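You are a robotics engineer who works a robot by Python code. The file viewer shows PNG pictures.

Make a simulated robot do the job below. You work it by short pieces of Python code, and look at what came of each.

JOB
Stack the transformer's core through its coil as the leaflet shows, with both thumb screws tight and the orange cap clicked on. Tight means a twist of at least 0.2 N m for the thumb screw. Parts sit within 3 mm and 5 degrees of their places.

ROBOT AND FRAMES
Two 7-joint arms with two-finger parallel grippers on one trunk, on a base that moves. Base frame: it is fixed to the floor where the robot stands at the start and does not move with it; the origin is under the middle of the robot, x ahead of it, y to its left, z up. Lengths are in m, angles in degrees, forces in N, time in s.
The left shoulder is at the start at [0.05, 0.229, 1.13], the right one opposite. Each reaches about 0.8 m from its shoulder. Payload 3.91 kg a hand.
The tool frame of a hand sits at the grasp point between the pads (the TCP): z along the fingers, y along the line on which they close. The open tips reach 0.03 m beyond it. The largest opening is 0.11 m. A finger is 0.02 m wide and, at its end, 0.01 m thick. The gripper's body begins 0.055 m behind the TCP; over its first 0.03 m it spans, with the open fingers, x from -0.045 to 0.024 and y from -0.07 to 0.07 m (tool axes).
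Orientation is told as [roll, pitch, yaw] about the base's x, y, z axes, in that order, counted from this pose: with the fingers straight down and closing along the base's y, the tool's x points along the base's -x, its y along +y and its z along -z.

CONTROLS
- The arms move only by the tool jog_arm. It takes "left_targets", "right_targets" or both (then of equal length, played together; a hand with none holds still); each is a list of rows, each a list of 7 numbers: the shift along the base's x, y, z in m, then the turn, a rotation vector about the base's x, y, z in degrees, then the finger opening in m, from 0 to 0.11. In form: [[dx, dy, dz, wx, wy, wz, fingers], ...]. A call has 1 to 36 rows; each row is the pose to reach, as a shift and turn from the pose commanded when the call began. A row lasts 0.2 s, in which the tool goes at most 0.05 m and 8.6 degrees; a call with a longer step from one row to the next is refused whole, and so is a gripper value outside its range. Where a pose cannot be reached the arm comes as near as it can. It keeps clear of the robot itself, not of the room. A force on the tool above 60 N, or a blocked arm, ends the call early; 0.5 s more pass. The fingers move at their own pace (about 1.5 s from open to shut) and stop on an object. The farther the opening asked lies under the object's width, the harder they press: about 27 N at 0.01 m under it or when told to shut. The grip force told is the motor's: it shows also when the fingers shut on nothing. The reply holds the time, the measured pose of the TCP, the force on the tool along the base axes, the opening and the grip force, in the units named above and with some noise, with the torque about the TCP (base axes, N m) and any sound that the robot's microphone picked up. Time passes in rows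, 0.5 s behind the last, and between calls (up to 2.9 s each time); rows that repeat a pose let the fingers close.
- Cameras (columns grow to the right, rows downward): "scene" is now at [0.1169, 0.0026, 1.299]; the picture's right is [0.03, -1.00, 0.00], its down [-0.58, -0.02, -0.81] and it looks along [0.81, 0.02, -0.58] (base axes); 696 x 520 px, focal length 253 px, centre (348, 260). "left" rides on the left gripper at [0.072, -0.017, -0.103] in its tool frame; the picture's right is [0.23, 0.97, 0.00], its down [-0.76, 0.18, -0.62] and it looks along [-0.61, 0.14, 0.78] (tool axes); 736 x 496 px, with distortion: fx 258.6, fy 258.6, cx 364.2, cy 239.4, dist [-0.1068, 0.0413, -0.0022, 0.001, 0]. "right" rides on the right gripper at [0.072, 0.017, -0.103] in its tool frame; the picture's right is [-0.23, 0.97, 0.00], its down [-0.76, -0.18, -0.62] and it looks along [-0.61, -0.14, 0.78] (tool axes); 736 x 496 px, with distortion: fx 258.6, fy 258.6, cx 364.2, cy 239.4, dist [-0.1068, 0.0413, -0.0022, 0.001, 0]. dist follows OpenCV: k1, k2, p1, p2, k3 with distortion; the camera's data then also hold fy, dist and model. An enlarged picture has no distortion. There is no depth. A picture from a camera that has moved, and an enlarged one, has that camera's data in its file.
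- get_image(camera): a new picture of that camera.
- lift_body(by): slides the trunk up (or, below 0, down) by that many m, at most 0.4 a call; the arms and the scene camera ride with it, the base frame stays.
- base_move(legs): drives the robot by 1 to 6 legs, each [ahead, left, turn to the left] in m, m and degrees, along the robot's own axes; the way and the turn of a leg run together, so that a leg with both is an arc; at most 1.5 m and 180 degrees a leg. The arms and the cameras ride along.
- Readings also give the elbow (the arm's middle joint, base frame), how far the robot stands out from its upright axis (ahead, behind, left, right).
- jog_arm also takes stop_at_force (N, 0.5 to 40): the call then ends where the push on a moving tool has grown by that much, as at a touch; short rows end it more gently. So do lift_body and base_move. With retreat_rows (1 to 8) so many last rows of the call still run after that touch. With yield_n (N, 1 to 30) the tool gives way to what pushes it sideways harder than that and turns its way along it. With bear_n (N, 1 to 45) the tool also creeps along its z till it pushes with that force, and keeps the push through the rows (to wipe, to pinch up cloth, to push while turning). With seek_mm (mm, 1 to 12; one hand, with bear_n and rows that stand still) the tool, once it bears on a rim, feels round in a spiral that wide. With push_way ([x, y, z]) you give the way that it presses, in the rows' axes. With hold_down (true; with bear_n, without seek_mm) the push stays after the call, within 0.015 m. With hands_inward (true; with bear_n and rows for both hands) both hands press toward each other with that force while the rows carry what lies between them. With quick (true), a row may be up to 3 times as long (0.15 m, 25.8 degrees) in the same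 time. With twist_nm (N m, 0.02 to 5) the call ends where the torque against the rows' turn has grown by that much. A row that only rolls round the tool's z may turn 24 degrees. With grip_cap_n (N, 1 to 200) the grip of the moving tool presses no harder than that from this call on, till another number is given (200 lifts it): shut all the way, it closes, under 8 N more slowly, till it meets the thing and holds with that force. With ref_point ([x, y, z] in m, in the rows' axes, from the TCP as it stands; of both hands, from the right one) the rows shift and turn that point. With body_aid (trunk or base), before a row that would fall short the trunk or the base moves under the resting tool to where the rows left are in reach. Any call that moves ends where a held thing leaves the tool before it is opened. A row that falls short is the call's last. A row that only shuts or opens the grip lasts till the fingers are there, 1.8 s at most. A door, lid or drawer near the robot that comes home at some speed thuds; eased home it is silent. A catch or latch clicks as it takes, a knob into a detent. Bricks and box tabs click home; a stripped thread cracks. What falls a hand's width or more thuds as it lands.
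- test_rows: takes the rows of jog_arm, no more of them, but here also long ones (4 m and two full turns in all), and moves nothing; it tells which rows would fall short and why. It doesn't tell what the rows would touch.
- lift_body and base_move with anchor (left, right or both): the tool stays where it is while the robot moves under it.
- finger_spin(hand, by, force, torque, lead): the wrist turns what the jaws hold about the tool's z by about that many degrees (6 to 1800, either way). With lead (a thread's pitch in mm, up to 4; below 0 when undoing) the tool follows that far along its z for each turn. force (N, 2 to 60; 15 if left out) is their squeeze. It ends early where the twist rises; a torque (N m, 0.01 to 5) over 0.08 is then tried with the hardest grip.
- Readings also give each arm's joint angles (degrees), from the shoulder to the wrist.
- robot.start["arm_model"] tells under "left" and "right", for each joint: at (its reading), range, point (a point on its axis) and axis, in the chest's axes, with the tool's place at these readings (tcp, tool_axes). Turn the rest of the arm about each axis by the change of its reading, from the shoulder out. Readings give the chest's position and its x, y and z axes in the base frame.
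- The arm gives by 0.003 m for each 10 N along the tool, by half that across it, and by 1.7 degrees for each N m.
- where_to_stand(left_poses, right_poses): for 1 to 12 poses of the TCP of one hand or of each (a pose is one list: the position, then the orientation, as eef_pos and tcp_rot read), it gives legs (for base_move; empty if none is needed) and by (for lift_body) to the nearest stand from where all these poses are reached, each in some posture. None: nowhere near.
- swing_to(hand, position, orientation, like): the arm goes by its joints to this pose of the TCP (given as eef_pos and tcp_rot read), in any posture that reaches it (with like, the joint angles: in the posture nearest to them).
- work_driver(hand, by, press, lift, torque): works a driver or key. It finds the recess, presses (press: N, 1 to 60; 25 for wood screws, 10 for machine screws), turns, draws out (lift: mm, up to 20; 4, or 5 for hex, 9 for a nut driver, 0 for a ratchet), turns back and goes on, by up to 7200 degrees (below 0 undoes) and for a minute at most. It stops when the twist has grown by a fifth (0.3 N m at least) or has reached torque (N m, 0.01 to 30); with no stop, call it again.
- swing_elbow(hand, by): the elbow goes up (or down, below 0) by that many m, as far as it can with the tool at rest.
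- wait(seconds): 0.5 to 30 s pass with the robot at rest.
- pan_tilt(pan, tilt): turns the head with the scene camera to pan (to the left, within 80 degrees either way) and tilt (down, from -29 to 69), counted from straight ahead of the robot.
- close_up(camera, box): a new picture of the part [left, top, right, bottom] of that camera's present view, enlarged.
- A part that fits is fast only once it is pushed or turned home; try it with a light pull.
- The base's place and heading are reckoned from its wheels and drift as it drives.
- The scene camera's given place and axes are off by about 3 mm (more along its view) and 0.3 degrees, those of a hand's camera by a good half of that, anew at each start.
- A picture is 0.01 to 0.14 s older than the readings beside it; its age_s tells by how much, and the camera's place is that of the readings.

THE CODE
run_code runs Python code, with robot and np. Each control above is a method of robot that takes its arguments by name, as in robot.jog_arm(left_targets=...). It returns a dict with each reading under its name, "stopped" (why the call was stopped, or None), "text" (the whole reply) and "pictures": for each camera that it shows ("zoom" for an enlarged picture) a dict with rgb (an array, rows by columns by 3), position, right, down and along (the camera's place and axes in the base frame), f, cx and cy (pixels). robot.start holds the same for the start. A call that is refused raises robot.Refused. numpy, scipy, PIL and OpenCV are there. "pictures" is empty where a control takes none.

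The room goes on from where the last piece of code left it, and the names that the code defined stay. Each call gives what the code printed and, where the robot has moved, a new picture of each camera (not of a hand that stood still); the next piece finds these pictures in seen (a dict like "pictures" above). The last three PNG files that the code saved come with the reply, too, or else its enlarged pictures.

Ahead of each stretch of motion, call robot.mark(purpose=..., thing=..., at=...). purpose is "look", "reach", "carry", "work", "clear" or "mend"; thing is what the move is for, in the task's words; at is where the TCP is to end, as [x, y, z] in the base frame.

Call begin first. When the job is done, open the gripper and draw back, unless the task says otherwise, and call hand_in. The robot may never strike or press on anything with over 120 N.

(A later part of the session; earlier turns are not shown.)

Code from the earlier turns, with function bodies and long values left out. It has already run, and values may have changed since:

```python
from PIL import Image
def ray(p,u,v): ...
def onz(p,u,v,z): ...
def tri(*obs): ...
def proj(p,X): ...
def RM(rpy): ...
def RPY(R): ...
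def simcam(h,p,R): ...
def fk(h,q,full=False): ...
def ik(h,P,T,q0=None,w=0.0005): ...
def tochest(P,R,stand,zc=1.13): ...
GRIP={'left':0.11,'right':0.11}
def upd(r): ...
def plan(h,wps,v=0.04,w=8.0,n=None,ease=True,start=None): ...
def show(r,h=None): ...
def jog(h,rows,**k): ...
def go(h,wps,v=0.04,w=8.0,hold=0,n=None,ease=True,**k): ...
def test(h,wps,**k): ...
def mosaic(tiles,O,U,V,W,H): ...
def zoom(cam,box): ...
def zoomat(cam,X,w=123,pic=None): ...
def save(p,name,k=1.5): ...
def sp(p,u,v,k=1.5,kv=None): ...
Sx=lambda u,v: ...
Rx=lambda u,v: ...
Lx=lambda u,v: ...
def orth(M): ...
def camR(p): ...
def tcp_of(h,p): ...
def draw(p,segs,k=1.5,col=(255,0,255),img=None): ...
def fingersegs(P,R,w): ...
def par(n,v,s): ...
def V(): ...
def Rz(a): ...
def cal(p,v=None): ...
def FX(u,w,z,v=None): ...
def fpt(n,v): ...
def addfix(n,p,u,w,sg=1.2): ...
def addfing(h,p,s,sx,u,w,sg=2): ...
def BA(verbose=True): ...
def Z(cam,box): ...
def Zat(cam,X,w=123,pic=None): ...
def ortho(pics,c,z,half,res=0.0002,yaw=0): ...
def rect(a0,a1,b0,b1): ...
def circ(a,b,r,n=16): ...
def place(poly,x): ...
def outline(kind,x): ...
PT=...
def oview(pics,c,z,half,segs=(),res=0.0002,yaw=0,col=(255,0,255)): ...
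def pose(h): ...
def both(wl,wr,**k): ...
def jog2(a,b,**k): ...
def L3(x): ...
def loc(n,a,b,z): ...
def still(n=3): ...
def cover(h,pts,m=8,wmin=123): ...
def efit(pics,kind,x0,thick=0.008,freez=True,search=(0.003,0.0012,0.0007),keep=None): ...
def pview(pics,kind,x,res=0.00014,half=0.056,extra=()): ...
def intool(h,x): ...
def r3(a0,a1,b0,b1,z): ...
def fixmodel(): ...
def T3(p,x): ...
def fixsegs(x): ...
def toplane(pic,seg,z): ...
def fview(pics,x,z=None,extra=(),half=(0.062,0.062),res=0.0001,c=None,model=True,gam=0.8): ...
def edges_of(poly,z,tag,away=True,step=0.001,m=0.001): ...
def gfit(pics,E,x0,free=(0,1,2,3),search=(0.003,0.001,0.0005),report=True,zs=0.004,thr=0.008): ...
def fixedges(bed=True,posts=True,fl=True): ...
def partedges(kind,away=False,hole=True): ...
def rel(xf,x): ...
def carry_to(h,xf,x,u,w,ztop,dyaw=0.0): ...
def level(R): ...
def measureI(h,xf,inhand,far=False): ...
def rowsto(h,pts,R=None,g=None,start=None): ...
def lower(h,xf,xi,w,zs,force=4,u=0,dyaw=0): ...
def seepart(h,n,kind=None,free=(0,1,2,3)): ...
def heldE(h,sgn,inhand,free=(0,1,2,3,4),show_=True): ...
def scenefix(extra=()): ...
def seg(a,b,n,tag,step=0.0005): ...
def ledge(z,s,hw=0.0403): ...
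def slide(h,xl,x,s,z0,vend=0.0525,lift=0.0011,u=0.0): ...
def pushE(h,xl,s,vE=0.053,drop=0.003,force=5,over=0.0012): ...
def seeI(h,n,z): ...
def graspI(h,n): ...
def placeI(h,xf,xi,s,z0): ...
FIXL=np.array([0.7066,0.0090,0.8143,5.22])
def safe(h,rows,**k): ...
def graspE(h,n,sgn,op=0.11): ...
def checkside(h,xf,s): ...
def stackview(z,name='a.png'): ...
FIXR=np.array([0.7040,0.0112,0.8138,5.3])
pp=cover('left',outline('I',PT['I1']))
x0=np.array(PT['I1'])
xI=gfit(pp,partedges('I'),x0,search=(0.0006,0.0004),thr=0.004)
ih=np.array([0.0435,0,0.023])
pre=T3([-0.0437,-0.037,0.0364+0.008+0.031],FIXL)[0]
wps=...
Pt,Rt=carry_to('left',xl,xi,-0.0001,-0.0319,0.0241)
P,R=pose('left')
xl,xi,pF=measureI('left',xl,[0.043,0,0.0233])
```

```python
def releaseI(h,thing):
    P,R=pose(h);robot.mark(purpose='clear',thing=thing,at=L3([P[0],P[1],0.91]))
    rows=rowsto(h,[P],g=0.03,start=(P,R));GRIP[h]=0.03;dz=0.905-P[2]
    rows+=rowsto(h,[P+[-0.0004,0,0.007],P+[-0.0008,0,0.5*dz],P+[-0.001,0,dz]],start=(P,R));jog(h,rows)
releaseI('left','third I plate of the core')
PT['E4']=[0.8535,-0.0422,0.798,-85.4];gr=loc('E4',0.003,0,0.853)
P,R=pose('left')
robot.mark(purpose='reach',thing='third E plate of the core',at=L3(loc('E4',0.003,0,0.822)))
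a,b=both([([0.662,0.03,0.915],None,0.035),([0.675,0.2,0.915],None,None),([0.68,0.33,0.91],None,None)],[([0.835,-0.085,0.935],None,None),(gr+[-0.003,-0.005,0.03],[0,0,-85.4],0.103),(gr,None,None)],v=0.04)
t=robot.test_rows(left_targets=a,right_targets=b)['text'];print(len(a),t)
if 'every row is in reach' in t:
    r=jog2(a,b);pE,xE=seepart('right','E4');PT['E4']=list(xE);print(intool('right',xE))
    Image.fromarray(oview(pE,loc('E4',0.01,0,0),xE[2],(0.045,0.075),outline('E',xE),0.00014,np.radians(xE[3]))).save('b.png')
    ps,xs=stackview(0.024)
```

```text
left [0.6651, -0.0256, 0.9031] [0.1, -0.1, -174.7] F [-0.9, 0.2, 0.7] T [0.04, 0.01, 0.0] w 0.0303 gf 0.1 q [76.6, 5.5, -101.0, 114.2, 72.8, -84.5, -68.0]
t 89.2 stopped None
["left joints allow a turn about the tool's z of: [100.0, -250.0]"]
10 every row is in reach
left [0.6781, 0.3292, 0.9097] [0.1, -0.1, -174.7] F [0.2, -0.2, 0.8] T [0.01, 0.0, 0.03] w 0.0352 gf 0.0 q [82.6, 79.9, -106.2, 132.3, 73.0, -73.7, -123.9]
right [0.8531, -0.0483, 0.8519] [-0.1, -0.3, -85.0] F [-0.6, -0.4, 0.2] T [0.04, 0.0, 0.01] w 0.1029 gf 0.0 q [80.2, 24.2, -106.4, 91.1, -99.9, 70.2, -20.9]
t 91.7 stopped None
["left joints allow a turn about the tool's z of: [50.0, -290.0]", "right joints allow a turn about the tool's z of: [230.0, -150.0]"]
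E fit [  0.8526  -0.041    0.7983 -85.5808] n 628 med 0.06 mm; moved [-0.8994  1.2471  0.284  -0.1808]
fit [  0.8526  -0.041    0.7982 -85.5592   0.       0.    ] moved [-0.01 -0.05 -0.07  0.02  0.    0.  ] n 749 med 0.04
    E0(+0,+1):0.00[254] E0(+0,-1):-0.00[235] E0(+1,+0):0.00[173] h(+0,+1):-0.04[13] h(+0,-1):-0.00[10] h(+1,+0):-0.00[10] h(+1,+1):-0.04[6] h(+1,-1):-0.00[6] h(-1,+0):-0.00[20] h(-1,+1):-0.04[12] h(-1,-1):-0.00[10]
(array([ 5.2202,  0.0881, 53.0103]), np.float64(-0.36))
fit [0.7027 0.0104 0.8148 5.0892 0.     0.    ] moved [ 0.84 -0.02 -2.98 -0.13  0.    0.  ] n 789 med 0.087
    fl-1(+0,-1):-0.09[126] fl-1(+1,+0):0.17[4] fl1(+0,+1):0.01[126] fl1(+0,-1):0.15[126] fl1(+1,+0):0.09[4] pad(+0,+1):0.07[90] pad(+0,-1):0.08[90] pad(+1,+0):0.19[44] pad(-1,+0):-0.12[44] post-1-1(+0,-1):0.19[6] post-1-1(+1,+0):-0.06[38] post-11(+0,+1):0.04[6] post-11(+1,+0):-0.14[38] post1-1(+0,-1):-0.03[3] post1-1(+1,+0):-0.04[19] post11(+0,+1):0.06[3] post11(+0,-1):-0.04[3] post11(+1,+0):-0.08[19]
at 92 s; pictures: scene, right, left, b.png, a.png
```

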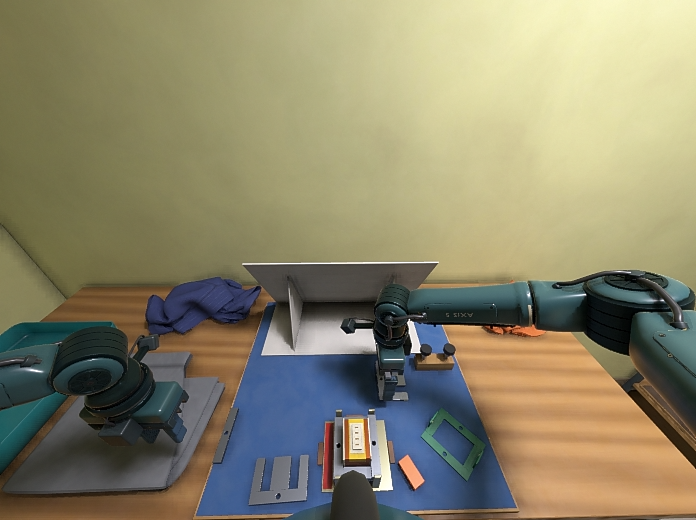

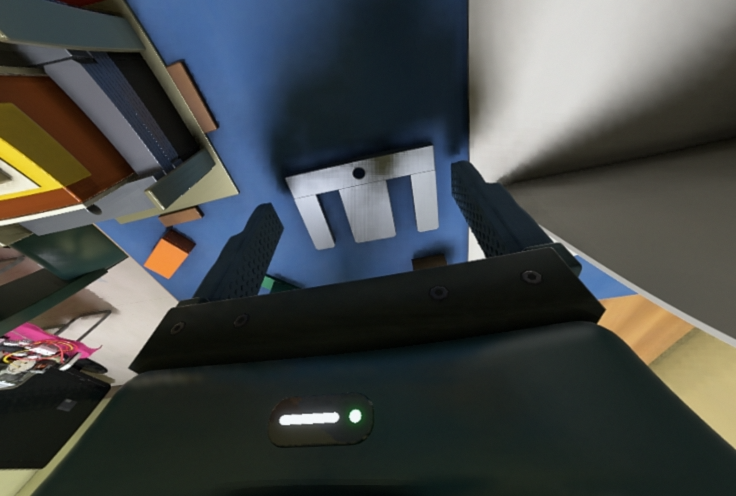

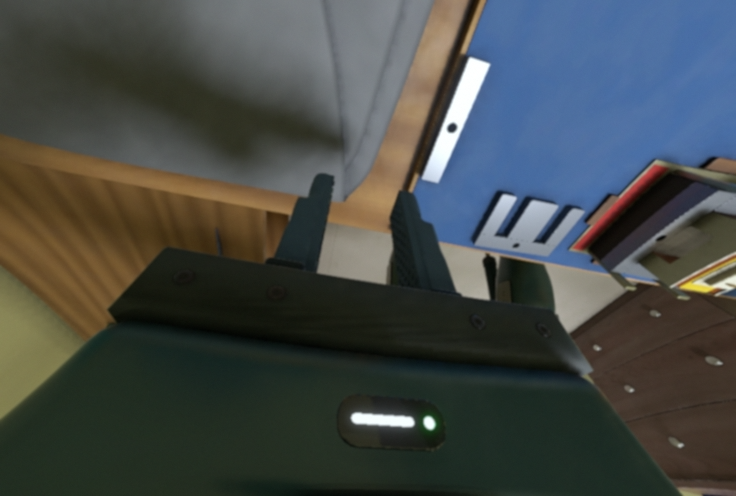

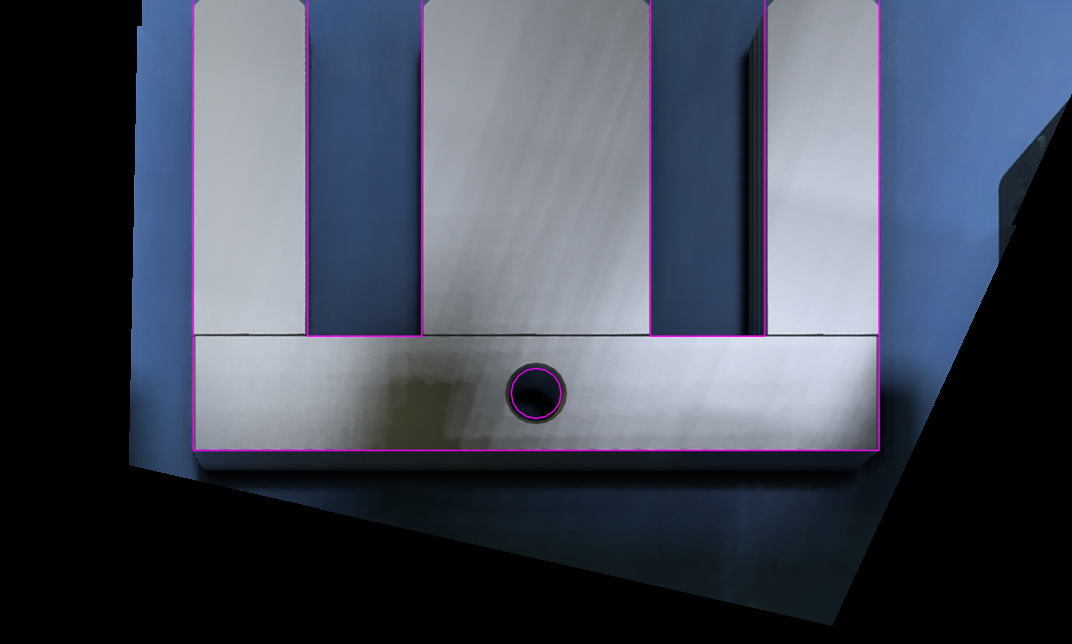

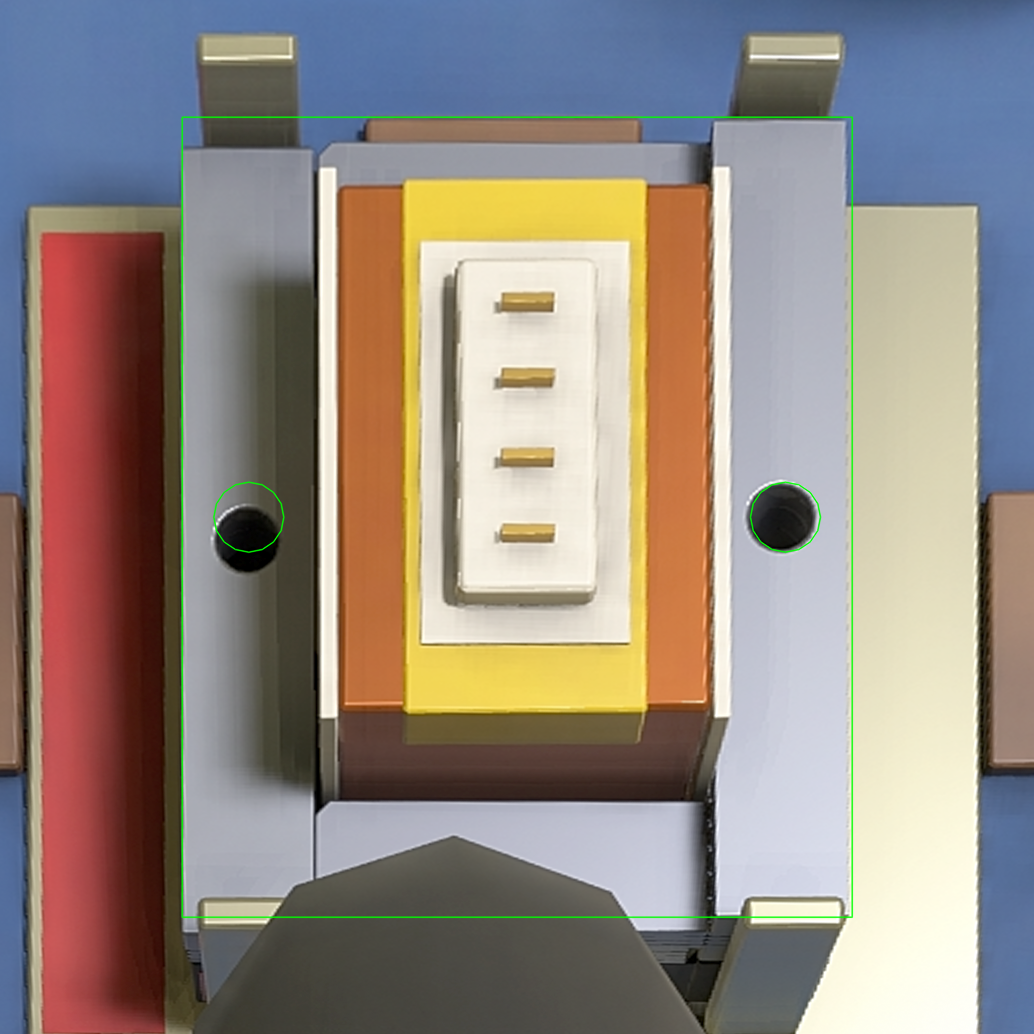

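```python
x,pp=graspE('right','E4',-1,0.103)
P,R=pose('right')
Pt,Rt=carry_to('right',FIXR,x,0,0.046+0.056,0.024+0.004,dyaw=-90);Rt=level(Rt)
robot.mark(purpose='carry',thing='third E plate of the core',at=L3(T3([0,0.05,0.047],FIXR)[0]))
wps=[(P+[-0.002,0.002,0.025],None,None),([0.842,0.04,0.872],None,None),([0.822,0.115,0.875],Rt,None),([0.74,0.125,0.87],None,None),(Pt,None,None)]
r=safe('right',plan('right',wps,v=0.03))
x,pp=heldE('right',-1,[0.003,0,0.023])
pp2=cover('right',[T3([(0.06,0.03,0.016),(-0.06,0.03,0.016),(0.06,0.062,-0.0),(-0.06,0.062,-0.0)],FIXR)])
Image.fromarray(fview(pp2,FIXR,z=FIXR[2]+0.016,c=T3([0,0.04,0],FIXR)[0],half=(0.07,0.03),res=0.0001,gam=0.55,extra=outline('I',np.r_[T3([0,0.0323,0.016],FIXR)[0],FIXR[3]]))).transpose(Image.ROTATE_90).save('a.png')
```

```text
right [0.8543, -0.0479, 0.8231] [-0.1, 0.2, -85.5] F [0.1, 0.2, -0.3] T [-0.01, 0.1, 0.01] w 0.0961 gf 27.0 q [76.9, 22.9, -107.4, 87.8, -101.9, 67.3, -21.2]
t 93.8 stopped None
["right joints allow a turn about the tool's z of: [200.0, -150.0]"]
fit [  0.8531  -0.04     0.7995 -85.6328   0.3493   0.    ] moved [-0.07  0.93  0.23  0.07  0.35  0.  ] n 437 med 0.04
    E0(+0,+1):0.00[90] E0(+0,-1):0.00[168] E0(+1,+0):-0.00[115] h(+0,+1):0.24[10] h(+0,-1):0.28[10] h(+1,+0):0.24[10] h(+1,+1):0.24[6] h(+1,-1):0.28[6] h(-1,+0):0.04[10] h(-1,+1):0.00[6] h(-1,-1):0.04[6]
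in tool (array([ 3.9335, -0.0033, 22.6733]), np.float64(0.07)) pitch 0.35
right [0.6939, 0.1061, 0.8641] [0.2, -0.2, -84.6] F [-0.3, -0.8, -1.9] T [0.08, 0.0, -0.01] w 0.0961 gf 27.2 q [78.2, -1.5, -107.5, 98.4, -104.8, 75.5, 12.5]
t 96.6 stopped None
["right joints allow a turn about the tool's z of: [190.0, -180.0]"]
fit [  0.6938   0.1122   0.8415 -84.7205  -0.0109   0.    ] moved [ 0.03  1.07  0.54  0.02 -0.01  0.  ] n 478 med 0.056
    E0(+0,+1):-0.00[133] E0(+0,-1):0.01[168] E0(+1,+0):-0.01[113] h(+0,+1):-0.16[10] h(+0,-1):0.12[10] h(+1,+0):0.22[10] h(+1,+1):-0.00[6] h(+1,-1):0.28[6] h(-1,+0):-0.02[10] h(-1,+1):-0.12[6] h(-1,-1):0.14[6]
in tool (array([ 4.0587,  0.1348, 22.4578]), np.float64(0.02)) pitch -0.01
at 97 s; pictures: scene, right, b.png, a.png
```

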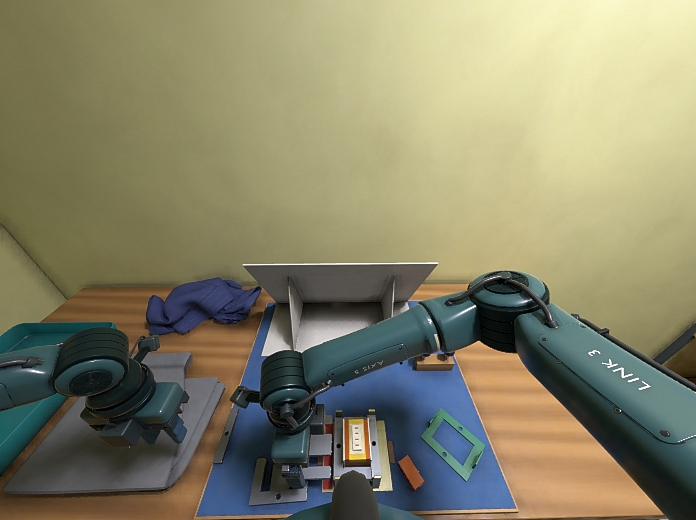

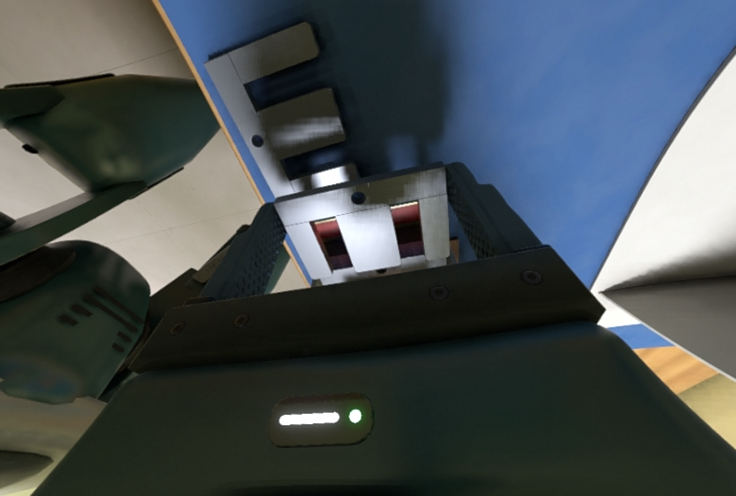

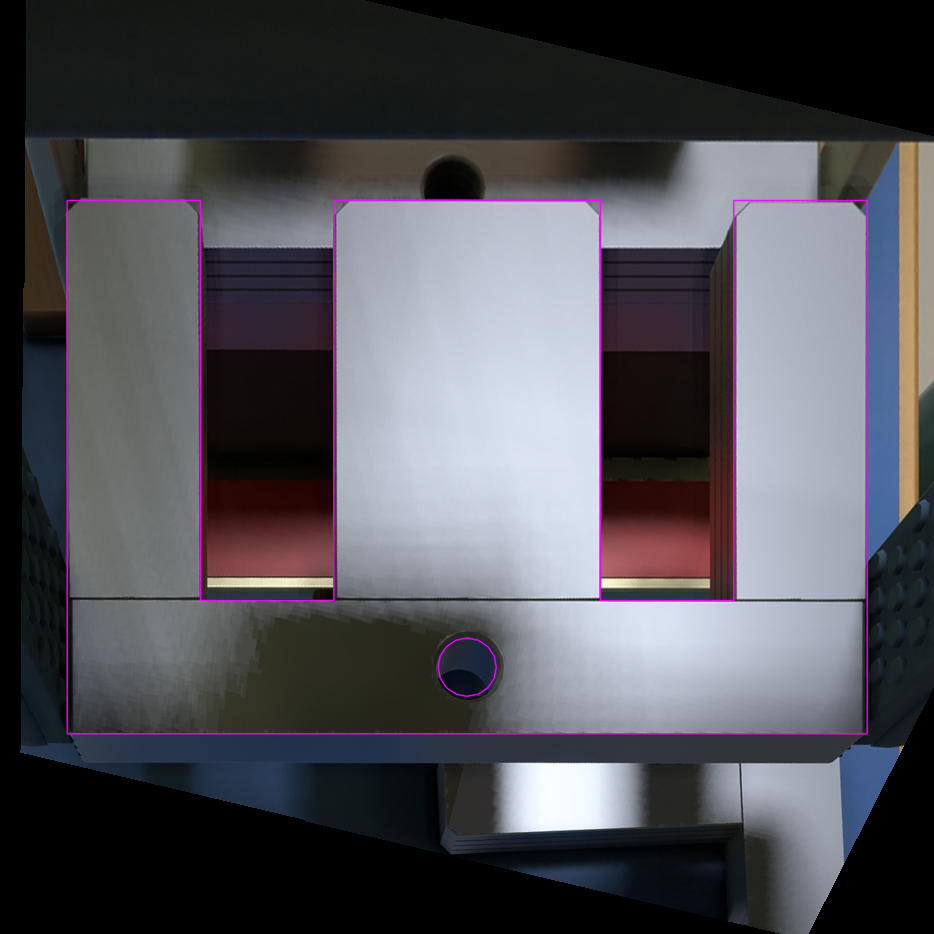

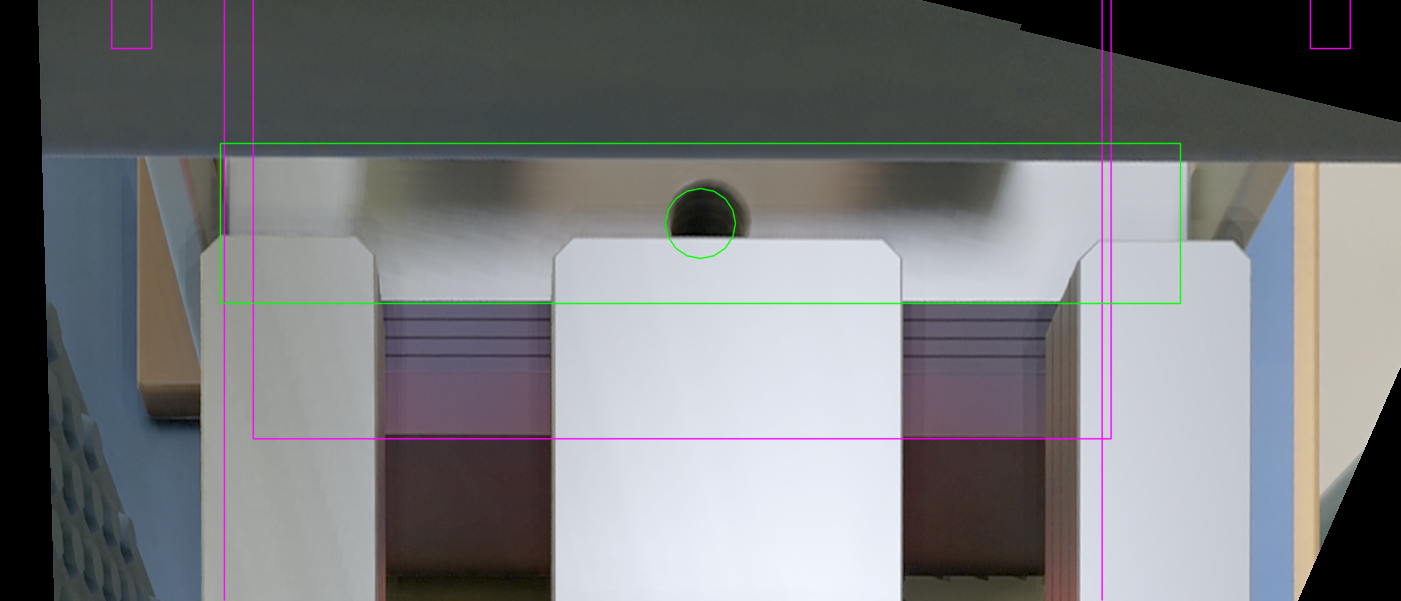

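```python
xr=gfit(pp2,ledge(0.016,1),T3([-0.0008,0,0],FIXR)[0].tolist()+[5.3],free=(0,1,2),search=(0.001,0.0005),thr=0.003)
xr[:3]=T3([0.0004,0,0],xr)[0];e1=rel(xr,x);print('right cam',e1)
ps,xs=scenefix(outline('E',x[:4]))
ET=[e for e in partedges('E',False,False) if e[0][0]>0.042 and e[1][1]>-0.5]
x0=np.r_[T3(e1[0]/1e3,xs)[0],xs[3]-90]
xe=gfit(ps,ET,x0,free=(0,1,3),search=(0.001,0.0005));e2=rel(xs,xe);print('scene',e2)
if abs(e1[0][0]-e2[0][0])<0.8 and abs(e1[0][1]-e2[0][1])<1.2:
    r=slide('right',xr,x,1,0.016,vend=0.0545,u=(e1[0][0]-e2[0][0])/2e3)
    P,R=pose('right');print('TCP',rel(xr,np.r_[P,0]))
    pp=cover('right',[T3([(0.055,0.0,0.024),(-0.055,0.0,0.024),(0.06,0.07,0.016),(-0.06,0.07,0.016)],xr)])
    Image.fromarray(fview(pp,xr,z=xr[2]+0.024,c=T3([0,0.03,0],xr)[0],half=(0.075,0.05),res=0.00011,gam=0.6)).transpose(Image.ROTATE_90).save('a.png')
```

```text
fit [0.7032 0.0109 0.8137 5.3    0.     0.    ] moved [ 0.   -0.25 -0.1   0.    0.    0.  ] n 210 med 0.026
    end(+1,+0):-0.01[42] end(-1,+0):-0.02[41] side(+0,+1):-0.01[127]
right cam (array([ -0.44, 101.73,  27.81]), np.float64(-90.02))
fit [0.7026 0.0103 0.8158 5.208  0.     0.    ] moved [ 0.53  0.   -1.89 -0.02  0.    0.  ] n 1578 med 0.082
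    fl-1(+0,-1):-0.12[252] fl-1(+1,+0):0.05[8] fl1(+0,+1):0.03[252] fl1(+0,-1):0.20[252] fl1(+1,+0):0.04[8] pad(+0,+1):0.06[180] pad(+0,-1):0.07[180] pad(+1,+0):0.10[88] pad(-1,+0):-0.11[88] post-1-1(+0,-1):0.06[12] post-1-1(+1,+0):-0.11[76] post-11(+0,+1):0.03[12] post-11(+1,+0):-0.08[76] post1-1(+0,-1):0.12[6] post1-1(+1,+0):-0.03[38] post11(+0,+1):0.10[6] post11(+0,-1):0.19[6] post11(+1,+0):-0.05[38]
fit [  0.6926   0.1107   0.8436 -84.6442   0.       0.    ] moved [-0.24 -0.95  0.    0.15  0.    0.  ] n 364 med 0.045
    E0(+0,+1):0.03[144] E0(+1,+0):-0.01[220]
scene (array([ -0.76, 100.8 ,  27.81]), np.float64(-89.85))
right [0.6999, 0.059, 0.8631] [-0.1, -0.3, -84.8] F [0.0, 0.9, -0.1] T [0.02, 0.06, -0.01] w 0.0961 gf 26.5 q [79.1, 6.7, -109.0, 106.1, -106.5, 74.2, 12.4]
t 100.4 stopped stopped in row 16 (right hand): the force on the tool changed by as much as was asked; the commanded pose now lies on the row's line, as far along as the tool got
["right joints allow a turn about the tool's z of: [190.0, -180.0]", "stopped in row 16 (right hand): the force on the tool changed by as much as was asked; the commanded pose now lies on the row's line, as far along as the tool got"]
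TCP (array([ 0.66, 50.9 , 48.  ]), np.float64(-5.3))
at 100 s; pictures: scene, right, a.png
```

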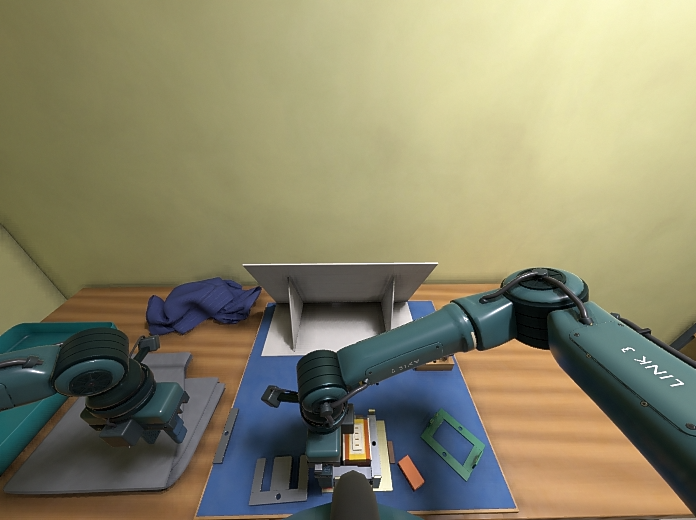

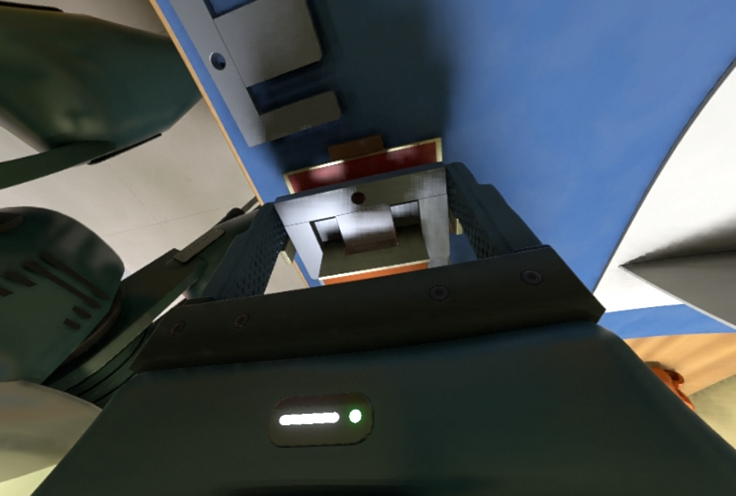

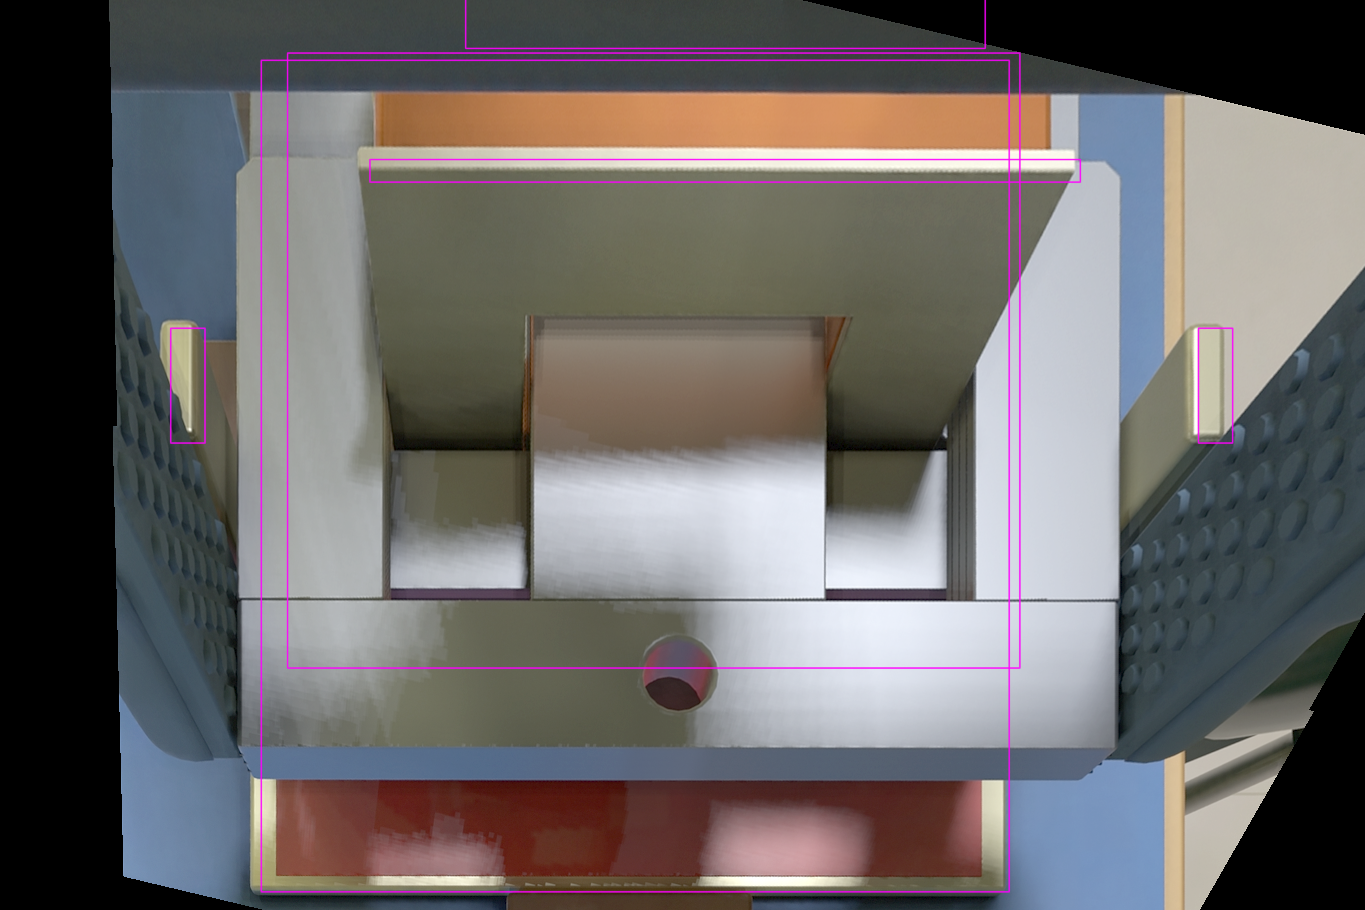

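```python
img,tp,fp_=ortho(pp,T3([0,0.03,0],xr)[0],xr[2]+0.024,(0.075,0.05),0.00011,np.radians(xr[3]));Wd=img.shape[1]
E_=[e for e in fixedges(False) if e[2] in('fl1','post11','post-11')]
xr2=gfit(pp,E_,T3([0.0008,-0.0002,0.0005],xr)[0].tolist()+[5.3],search=(0.0008,0.0004));P,R=pose('right');print('TCP',rel(xr2,np.r_[P,0]))
o=cal(pp[0])['position']
for (a_,b_) in[(526,316),(852,316),(460,450)]:
    X=fp_(Wd-1-b_,a_);oo=rel(xr2,np.r_[o,0])[0];XX=rel(xr2,np.r_[X,0])[0];print('on flange',oo+(XX-oo)*(23.75-oo[1])/(XX[1]-oo[1]))
vE=rel(xr2,np.r_[P,0])[0][1]/1e3+0.004
r=pushE('right',xr2,1,vE=vE,drop=0.0045,over=0.0014)
ps,xs=stackview(0.024)
pp=cover('right',[T3([(0.055,0.01,0.024),(-0.055,0.01,0.024),(0.06,0.06,0.0),(-0.06,0.06,0.0)],xr)])
Image.fromarray(fview(pp,xr2,z=xr2[2]+0.024,c=T3([0,0.03,0],xr2)[0],half=(0.075,0.04),res=0.00011,gam=0.6)).transpose(Image.ROTATE_90).save('b.png')
```

```text
fit [0.7045 0.0102 0.8139 5.0466 0.     0.    ] moved [ 0.11 -0.62 -0.27 -0.25  0.    0.  ] n 144 med 0.024
    fl1(+0,-1):0.02[74] fl1(+1,+0):0.07[2] fl1(-1,+0):0.25[2] post-11(+0,-1):-0.24[3] post-11(-1,+0):0.01[19] post11(+0,-1):-0.29[6] post11(+1,+0):-0.02[38]
TCP (array([-0.42, 51.73, 47.77]), np.float64(-5.05))
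on flange [16.3761 23.75   33.2124]
on flange [-16.7536  23.75    33.3851]
on flange [23.786  23.75   14.7158]
right [0.6972, 0.083, 0.8593] [-0.1, -0.3, -84.7] F [-0.4, 0.2, 0.9] T [-0.05, 0.02, 0.01] w 0.0699 gf 0.1 q [77.9, 2.4, -108.5, 101.5, -106.1, 74.5, 12.2]
t 102.5 stopped None
["right joints allow a turn about the tool's z of: [190.0, -180.0]"]
right [0.7004, 0.058, 0.858] [0.0, 0.0, -84.7] F [0.1, 3.1, 1.4] T [0.08, 0.01, -0.04] w 0.0699 gf 0.2 q [78.6, 7.1, -109.3, 105.9, -107.2, 73.7, 12.1]
t 104.7 stopped None
["right joints allow a turn about the tool's z of: [190.0, -180.0]"]
TCP in fixture (array([ 0.91, 50.3 , 44.26]), np.float64(-5.05))
fit [0.7024 0.0103 0.816  5.1101 0.     0.    ] moved [ 0.51  0.02 -1.85  0.07  0.    0.  ] n 640 med 0.09
    fl-1(+0,-1):-0.14[126] fl-1(+1,+0):0.04[4] fl1(+0,+1):-0.01[81] fl1(+0,-1):0.19[80] fl1(+1,+0):0.38[2] pad(+0,+1):0.02[56] pad(+0,-1):0.09[90] pad(+1,+0):0.07[39] pad(-1,+0):-0.07[44] post-1-1(+0,-1):-0.21[6] post-1-1(+1,+0):-0.09[38] post-11(+0,+1):-0.23[6] post-11(+1,+0):-0.12[38] post1-1(+0,-1):0.04[3] post1-1(+1,+0):-0.03[19] post11(+0,+1):0.06[2] post11(+1,+0):0.18[6]
at 105 s; pictures: scene, right, a.png, b.png
```

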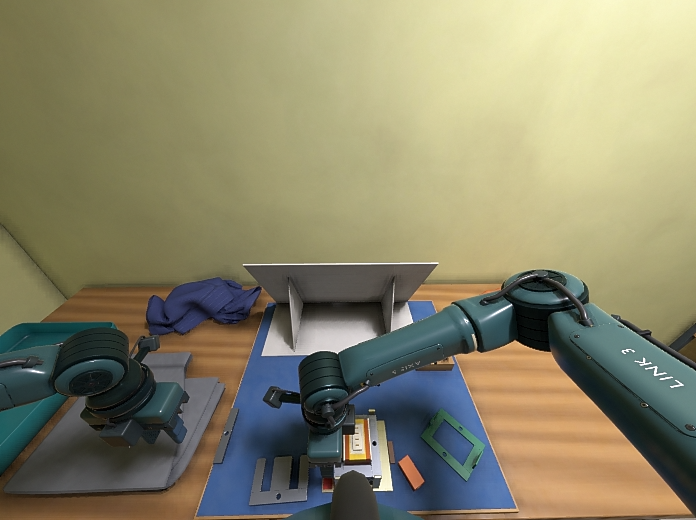

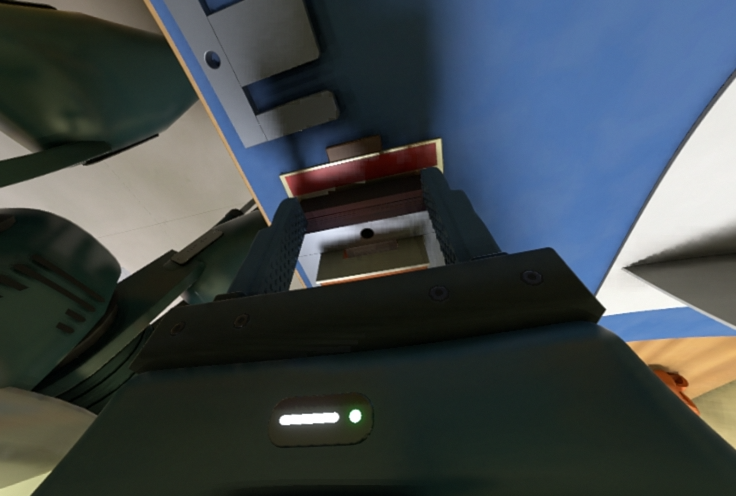

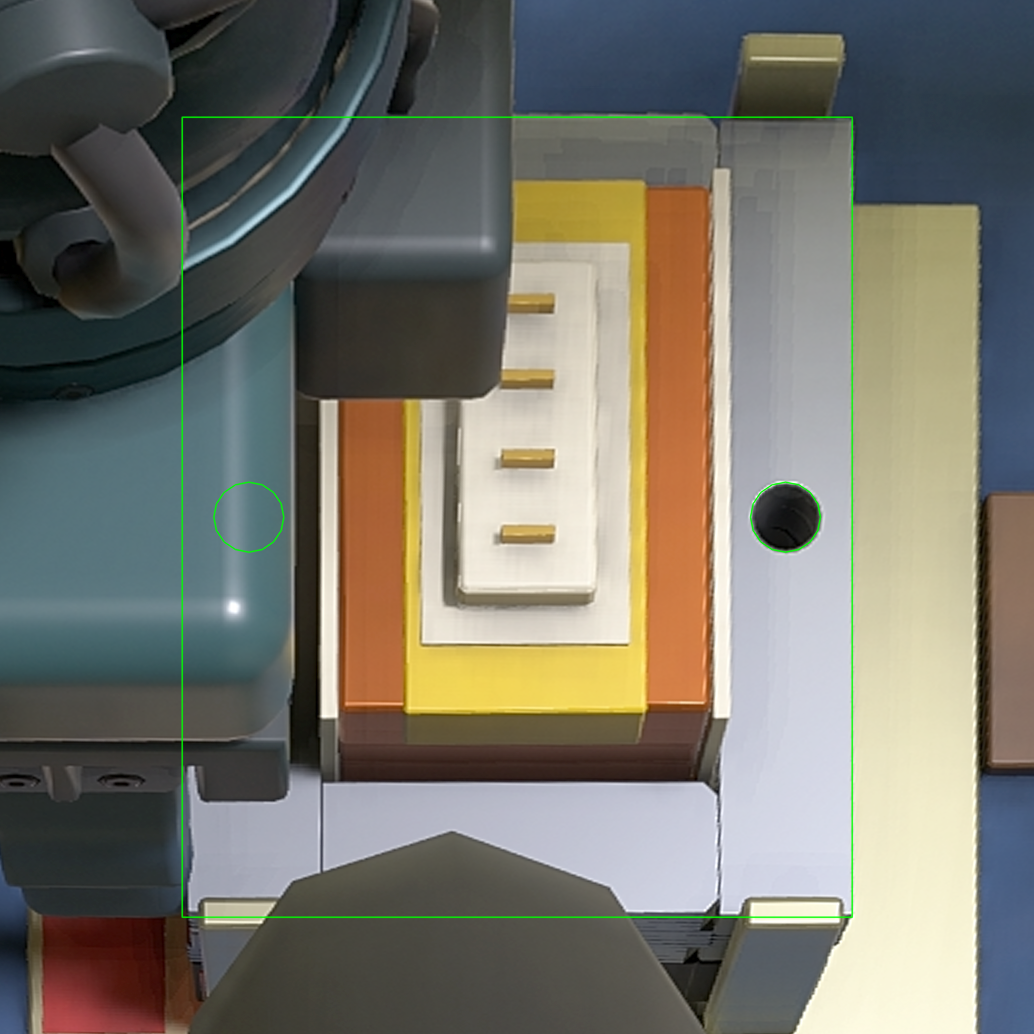

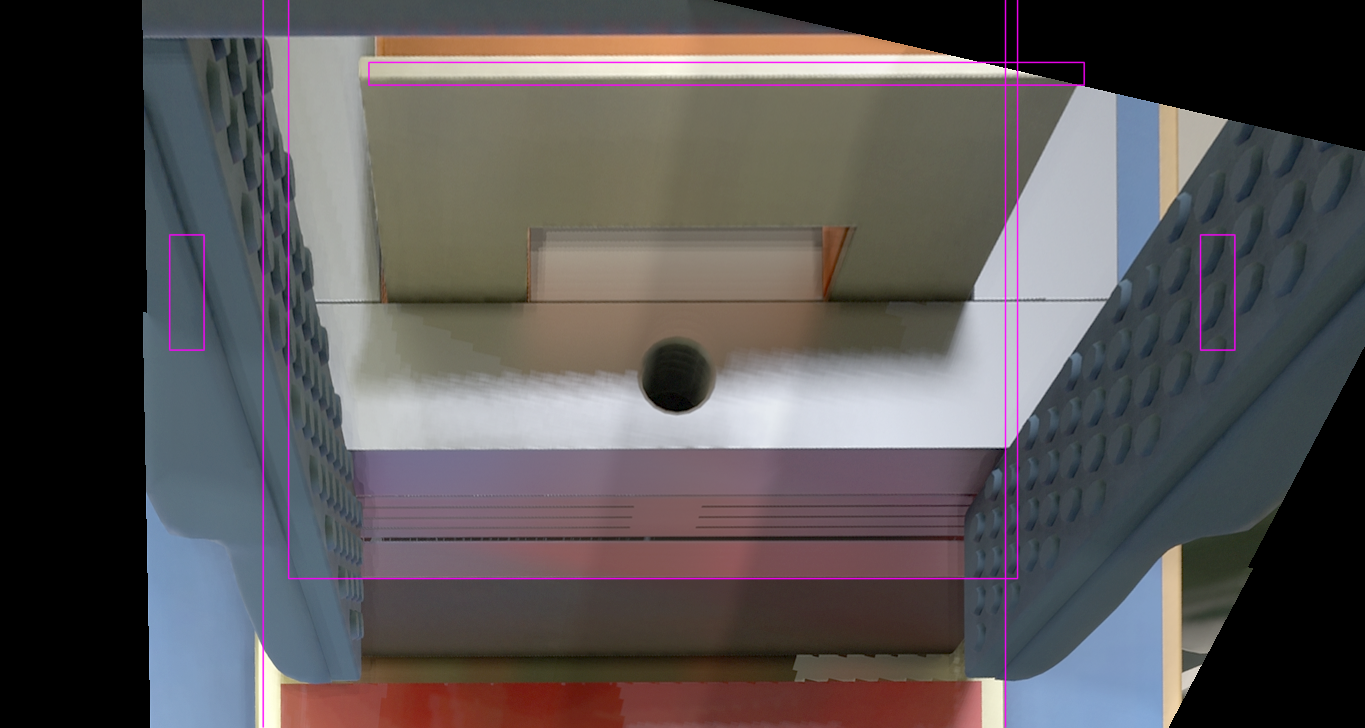

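```python
P,R=pose('right');wait_r=[0.765,-0.27,0.93]
robot.mark(purpose='clear',thing='third E plate of the core',at=wait_r)
PT['I2']=[0.7175,0.271,0.799,5.0];gl=loc('I2',-0.040,0,0.858)
a,b=both([([0.679,0.29,0.89],None,None),(gl+[0,0.002,0.012],[0,0,-175],None),(gl,None,None)],[(P+[-0.001,0.008,0.006],None,None),(P+[0,0.01,0.055],None,None),([0.715,0.0,0.935],None,0.11),(wait_r,[0,0,-42.2],None)],v=0.04)
t=robot.test_rows(left_targets=a,right_targets=b)['text'];print(len(a),t)
print(np.array(b)[:7,:3]+P)
```

```text
12 every row is in reach
[[ 0.7     0.069   0.8699]
 [ 0.7008  0.0703  0.9094]
 [ 0.7055  0.0499  0.9268]
 [ 0.7142  0.0043  0.9349]
 [ 0.7213 -0.0326  0.935 ]
 [ 0.7283 -0.0696  0.9349]
 [ 0.7354 -0.1068  0.9347]]
at 105 s; pictures: scene
```

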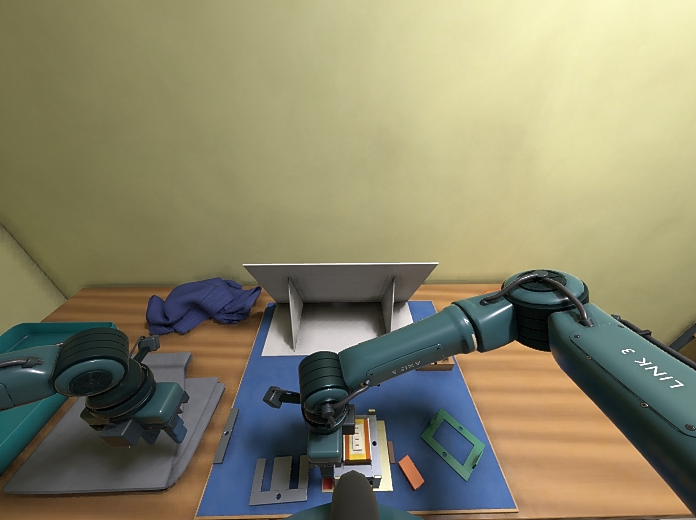

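```python
b=[[-0.0003,0.004,0,0,0,0,0.07]]+b;a=[[0,0,0,0,0,0,0.035]]+a
r=jog2(a,b)
pp=cover('left',outline('I',PT['I2']));x0=efit(pp,'I',PT['I2'],freez=False)
xI=gfit(pp,partedges('I'),x0,search=(0.0025,0.001,0.0005),thr=0.004);print(intool('left',xI))
Image.fromarray(pview(pp,'I',xI)).save('b.png')
ps,xs=stackview(0.024)
```

```text
left [0.6766, 0.2659, 0.8572] [0.1, -0.1, -174.7] F [0.2, 0.1, 0.2] T [0.0, 0.0, 0.05] w 0.0352 gf 0.0 q [73.8, 64.9, -108.9, 129.9, 62.0, -69.7, -107.7]
right [0.7632, -0.2738, 0.9298] [0.3, 0.0, -42.4] F [0.1, 0.3, -0.3] T [-0.01, -0.02, -0.04] w 0.1097 gf 0.0 q [93.1, 73.3, -112.1, 125.5, -100.7, 73.8, -80.1]
t 107.6 stopped None
["left joints allow a turn about the tool's z of: [70.0, -290.0]", "right joints allow a turn about the tool's z of: [250.0, -90.0]"]
I fit [0.7178 0.2692 0.799  4.9608] n 174 med 0.036 mm; moved [ 0.2524 -1.7787  0.     -0.0392]
fit [0.718  0.2693 0.7994 4.9811 0.     0.    ] moved [0.27 0.1  0.39 0.02 0.   0.  ] n 325 med 0.057
    I0(+0,+1):0.03[122] I0(+0,-1):0.06[123] I0(+1,+0):-0.31[15] I0(-1,+0):-0.02[15] h(+0,+1):-0.02[10] h(+0,-1):0.14[7] h(+1,+0):0.03[10] h(+1,+1):-0.03[6] h(+1,-1):0.14[6] h(-1,+0):0.05[5] h(-1,+1):0.01[3] h(-1,-1):0.09[3]
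(array([40.2346,  0.6505, 58.7671]), np.float64(179.74))
fit [0.703  0.0103 0.8144 5.145  0.     0.    ] moved [ 1.06 -0.02 -3.5  -0.07  0.    0.  ] n 787 med 0.102
    fl-1(+0,-1):-0.07[126] fl-1(+1,+0):0.14[4] fl1(+0,+1):0.02[126] fl1(+0,-1):0.15[126] fl1(+1,+0):0.11[4] pad(+0,+1):0.07[90] pad(+0,-1):0.09[90] pad(+1,+0):0.15[44] pad(-1,+0):-0.06[44] post-1-1(+0,-1):-0.06[6] post-1-1(+1,+0):-0.18[38] post-11(+0,+1):-0.15[6] post-11(+1,+0):-0.19[36] post1-1(+0,-1):-0.06[3] post1-1(+1,+0):-0.06[19] post11(+0,+1):0.01[3] post11(+0,-1):0.09[3] post11(+1,+0):-0.11[19]
at 108 s; pictures: scene, right, left, b.png, a.png
```

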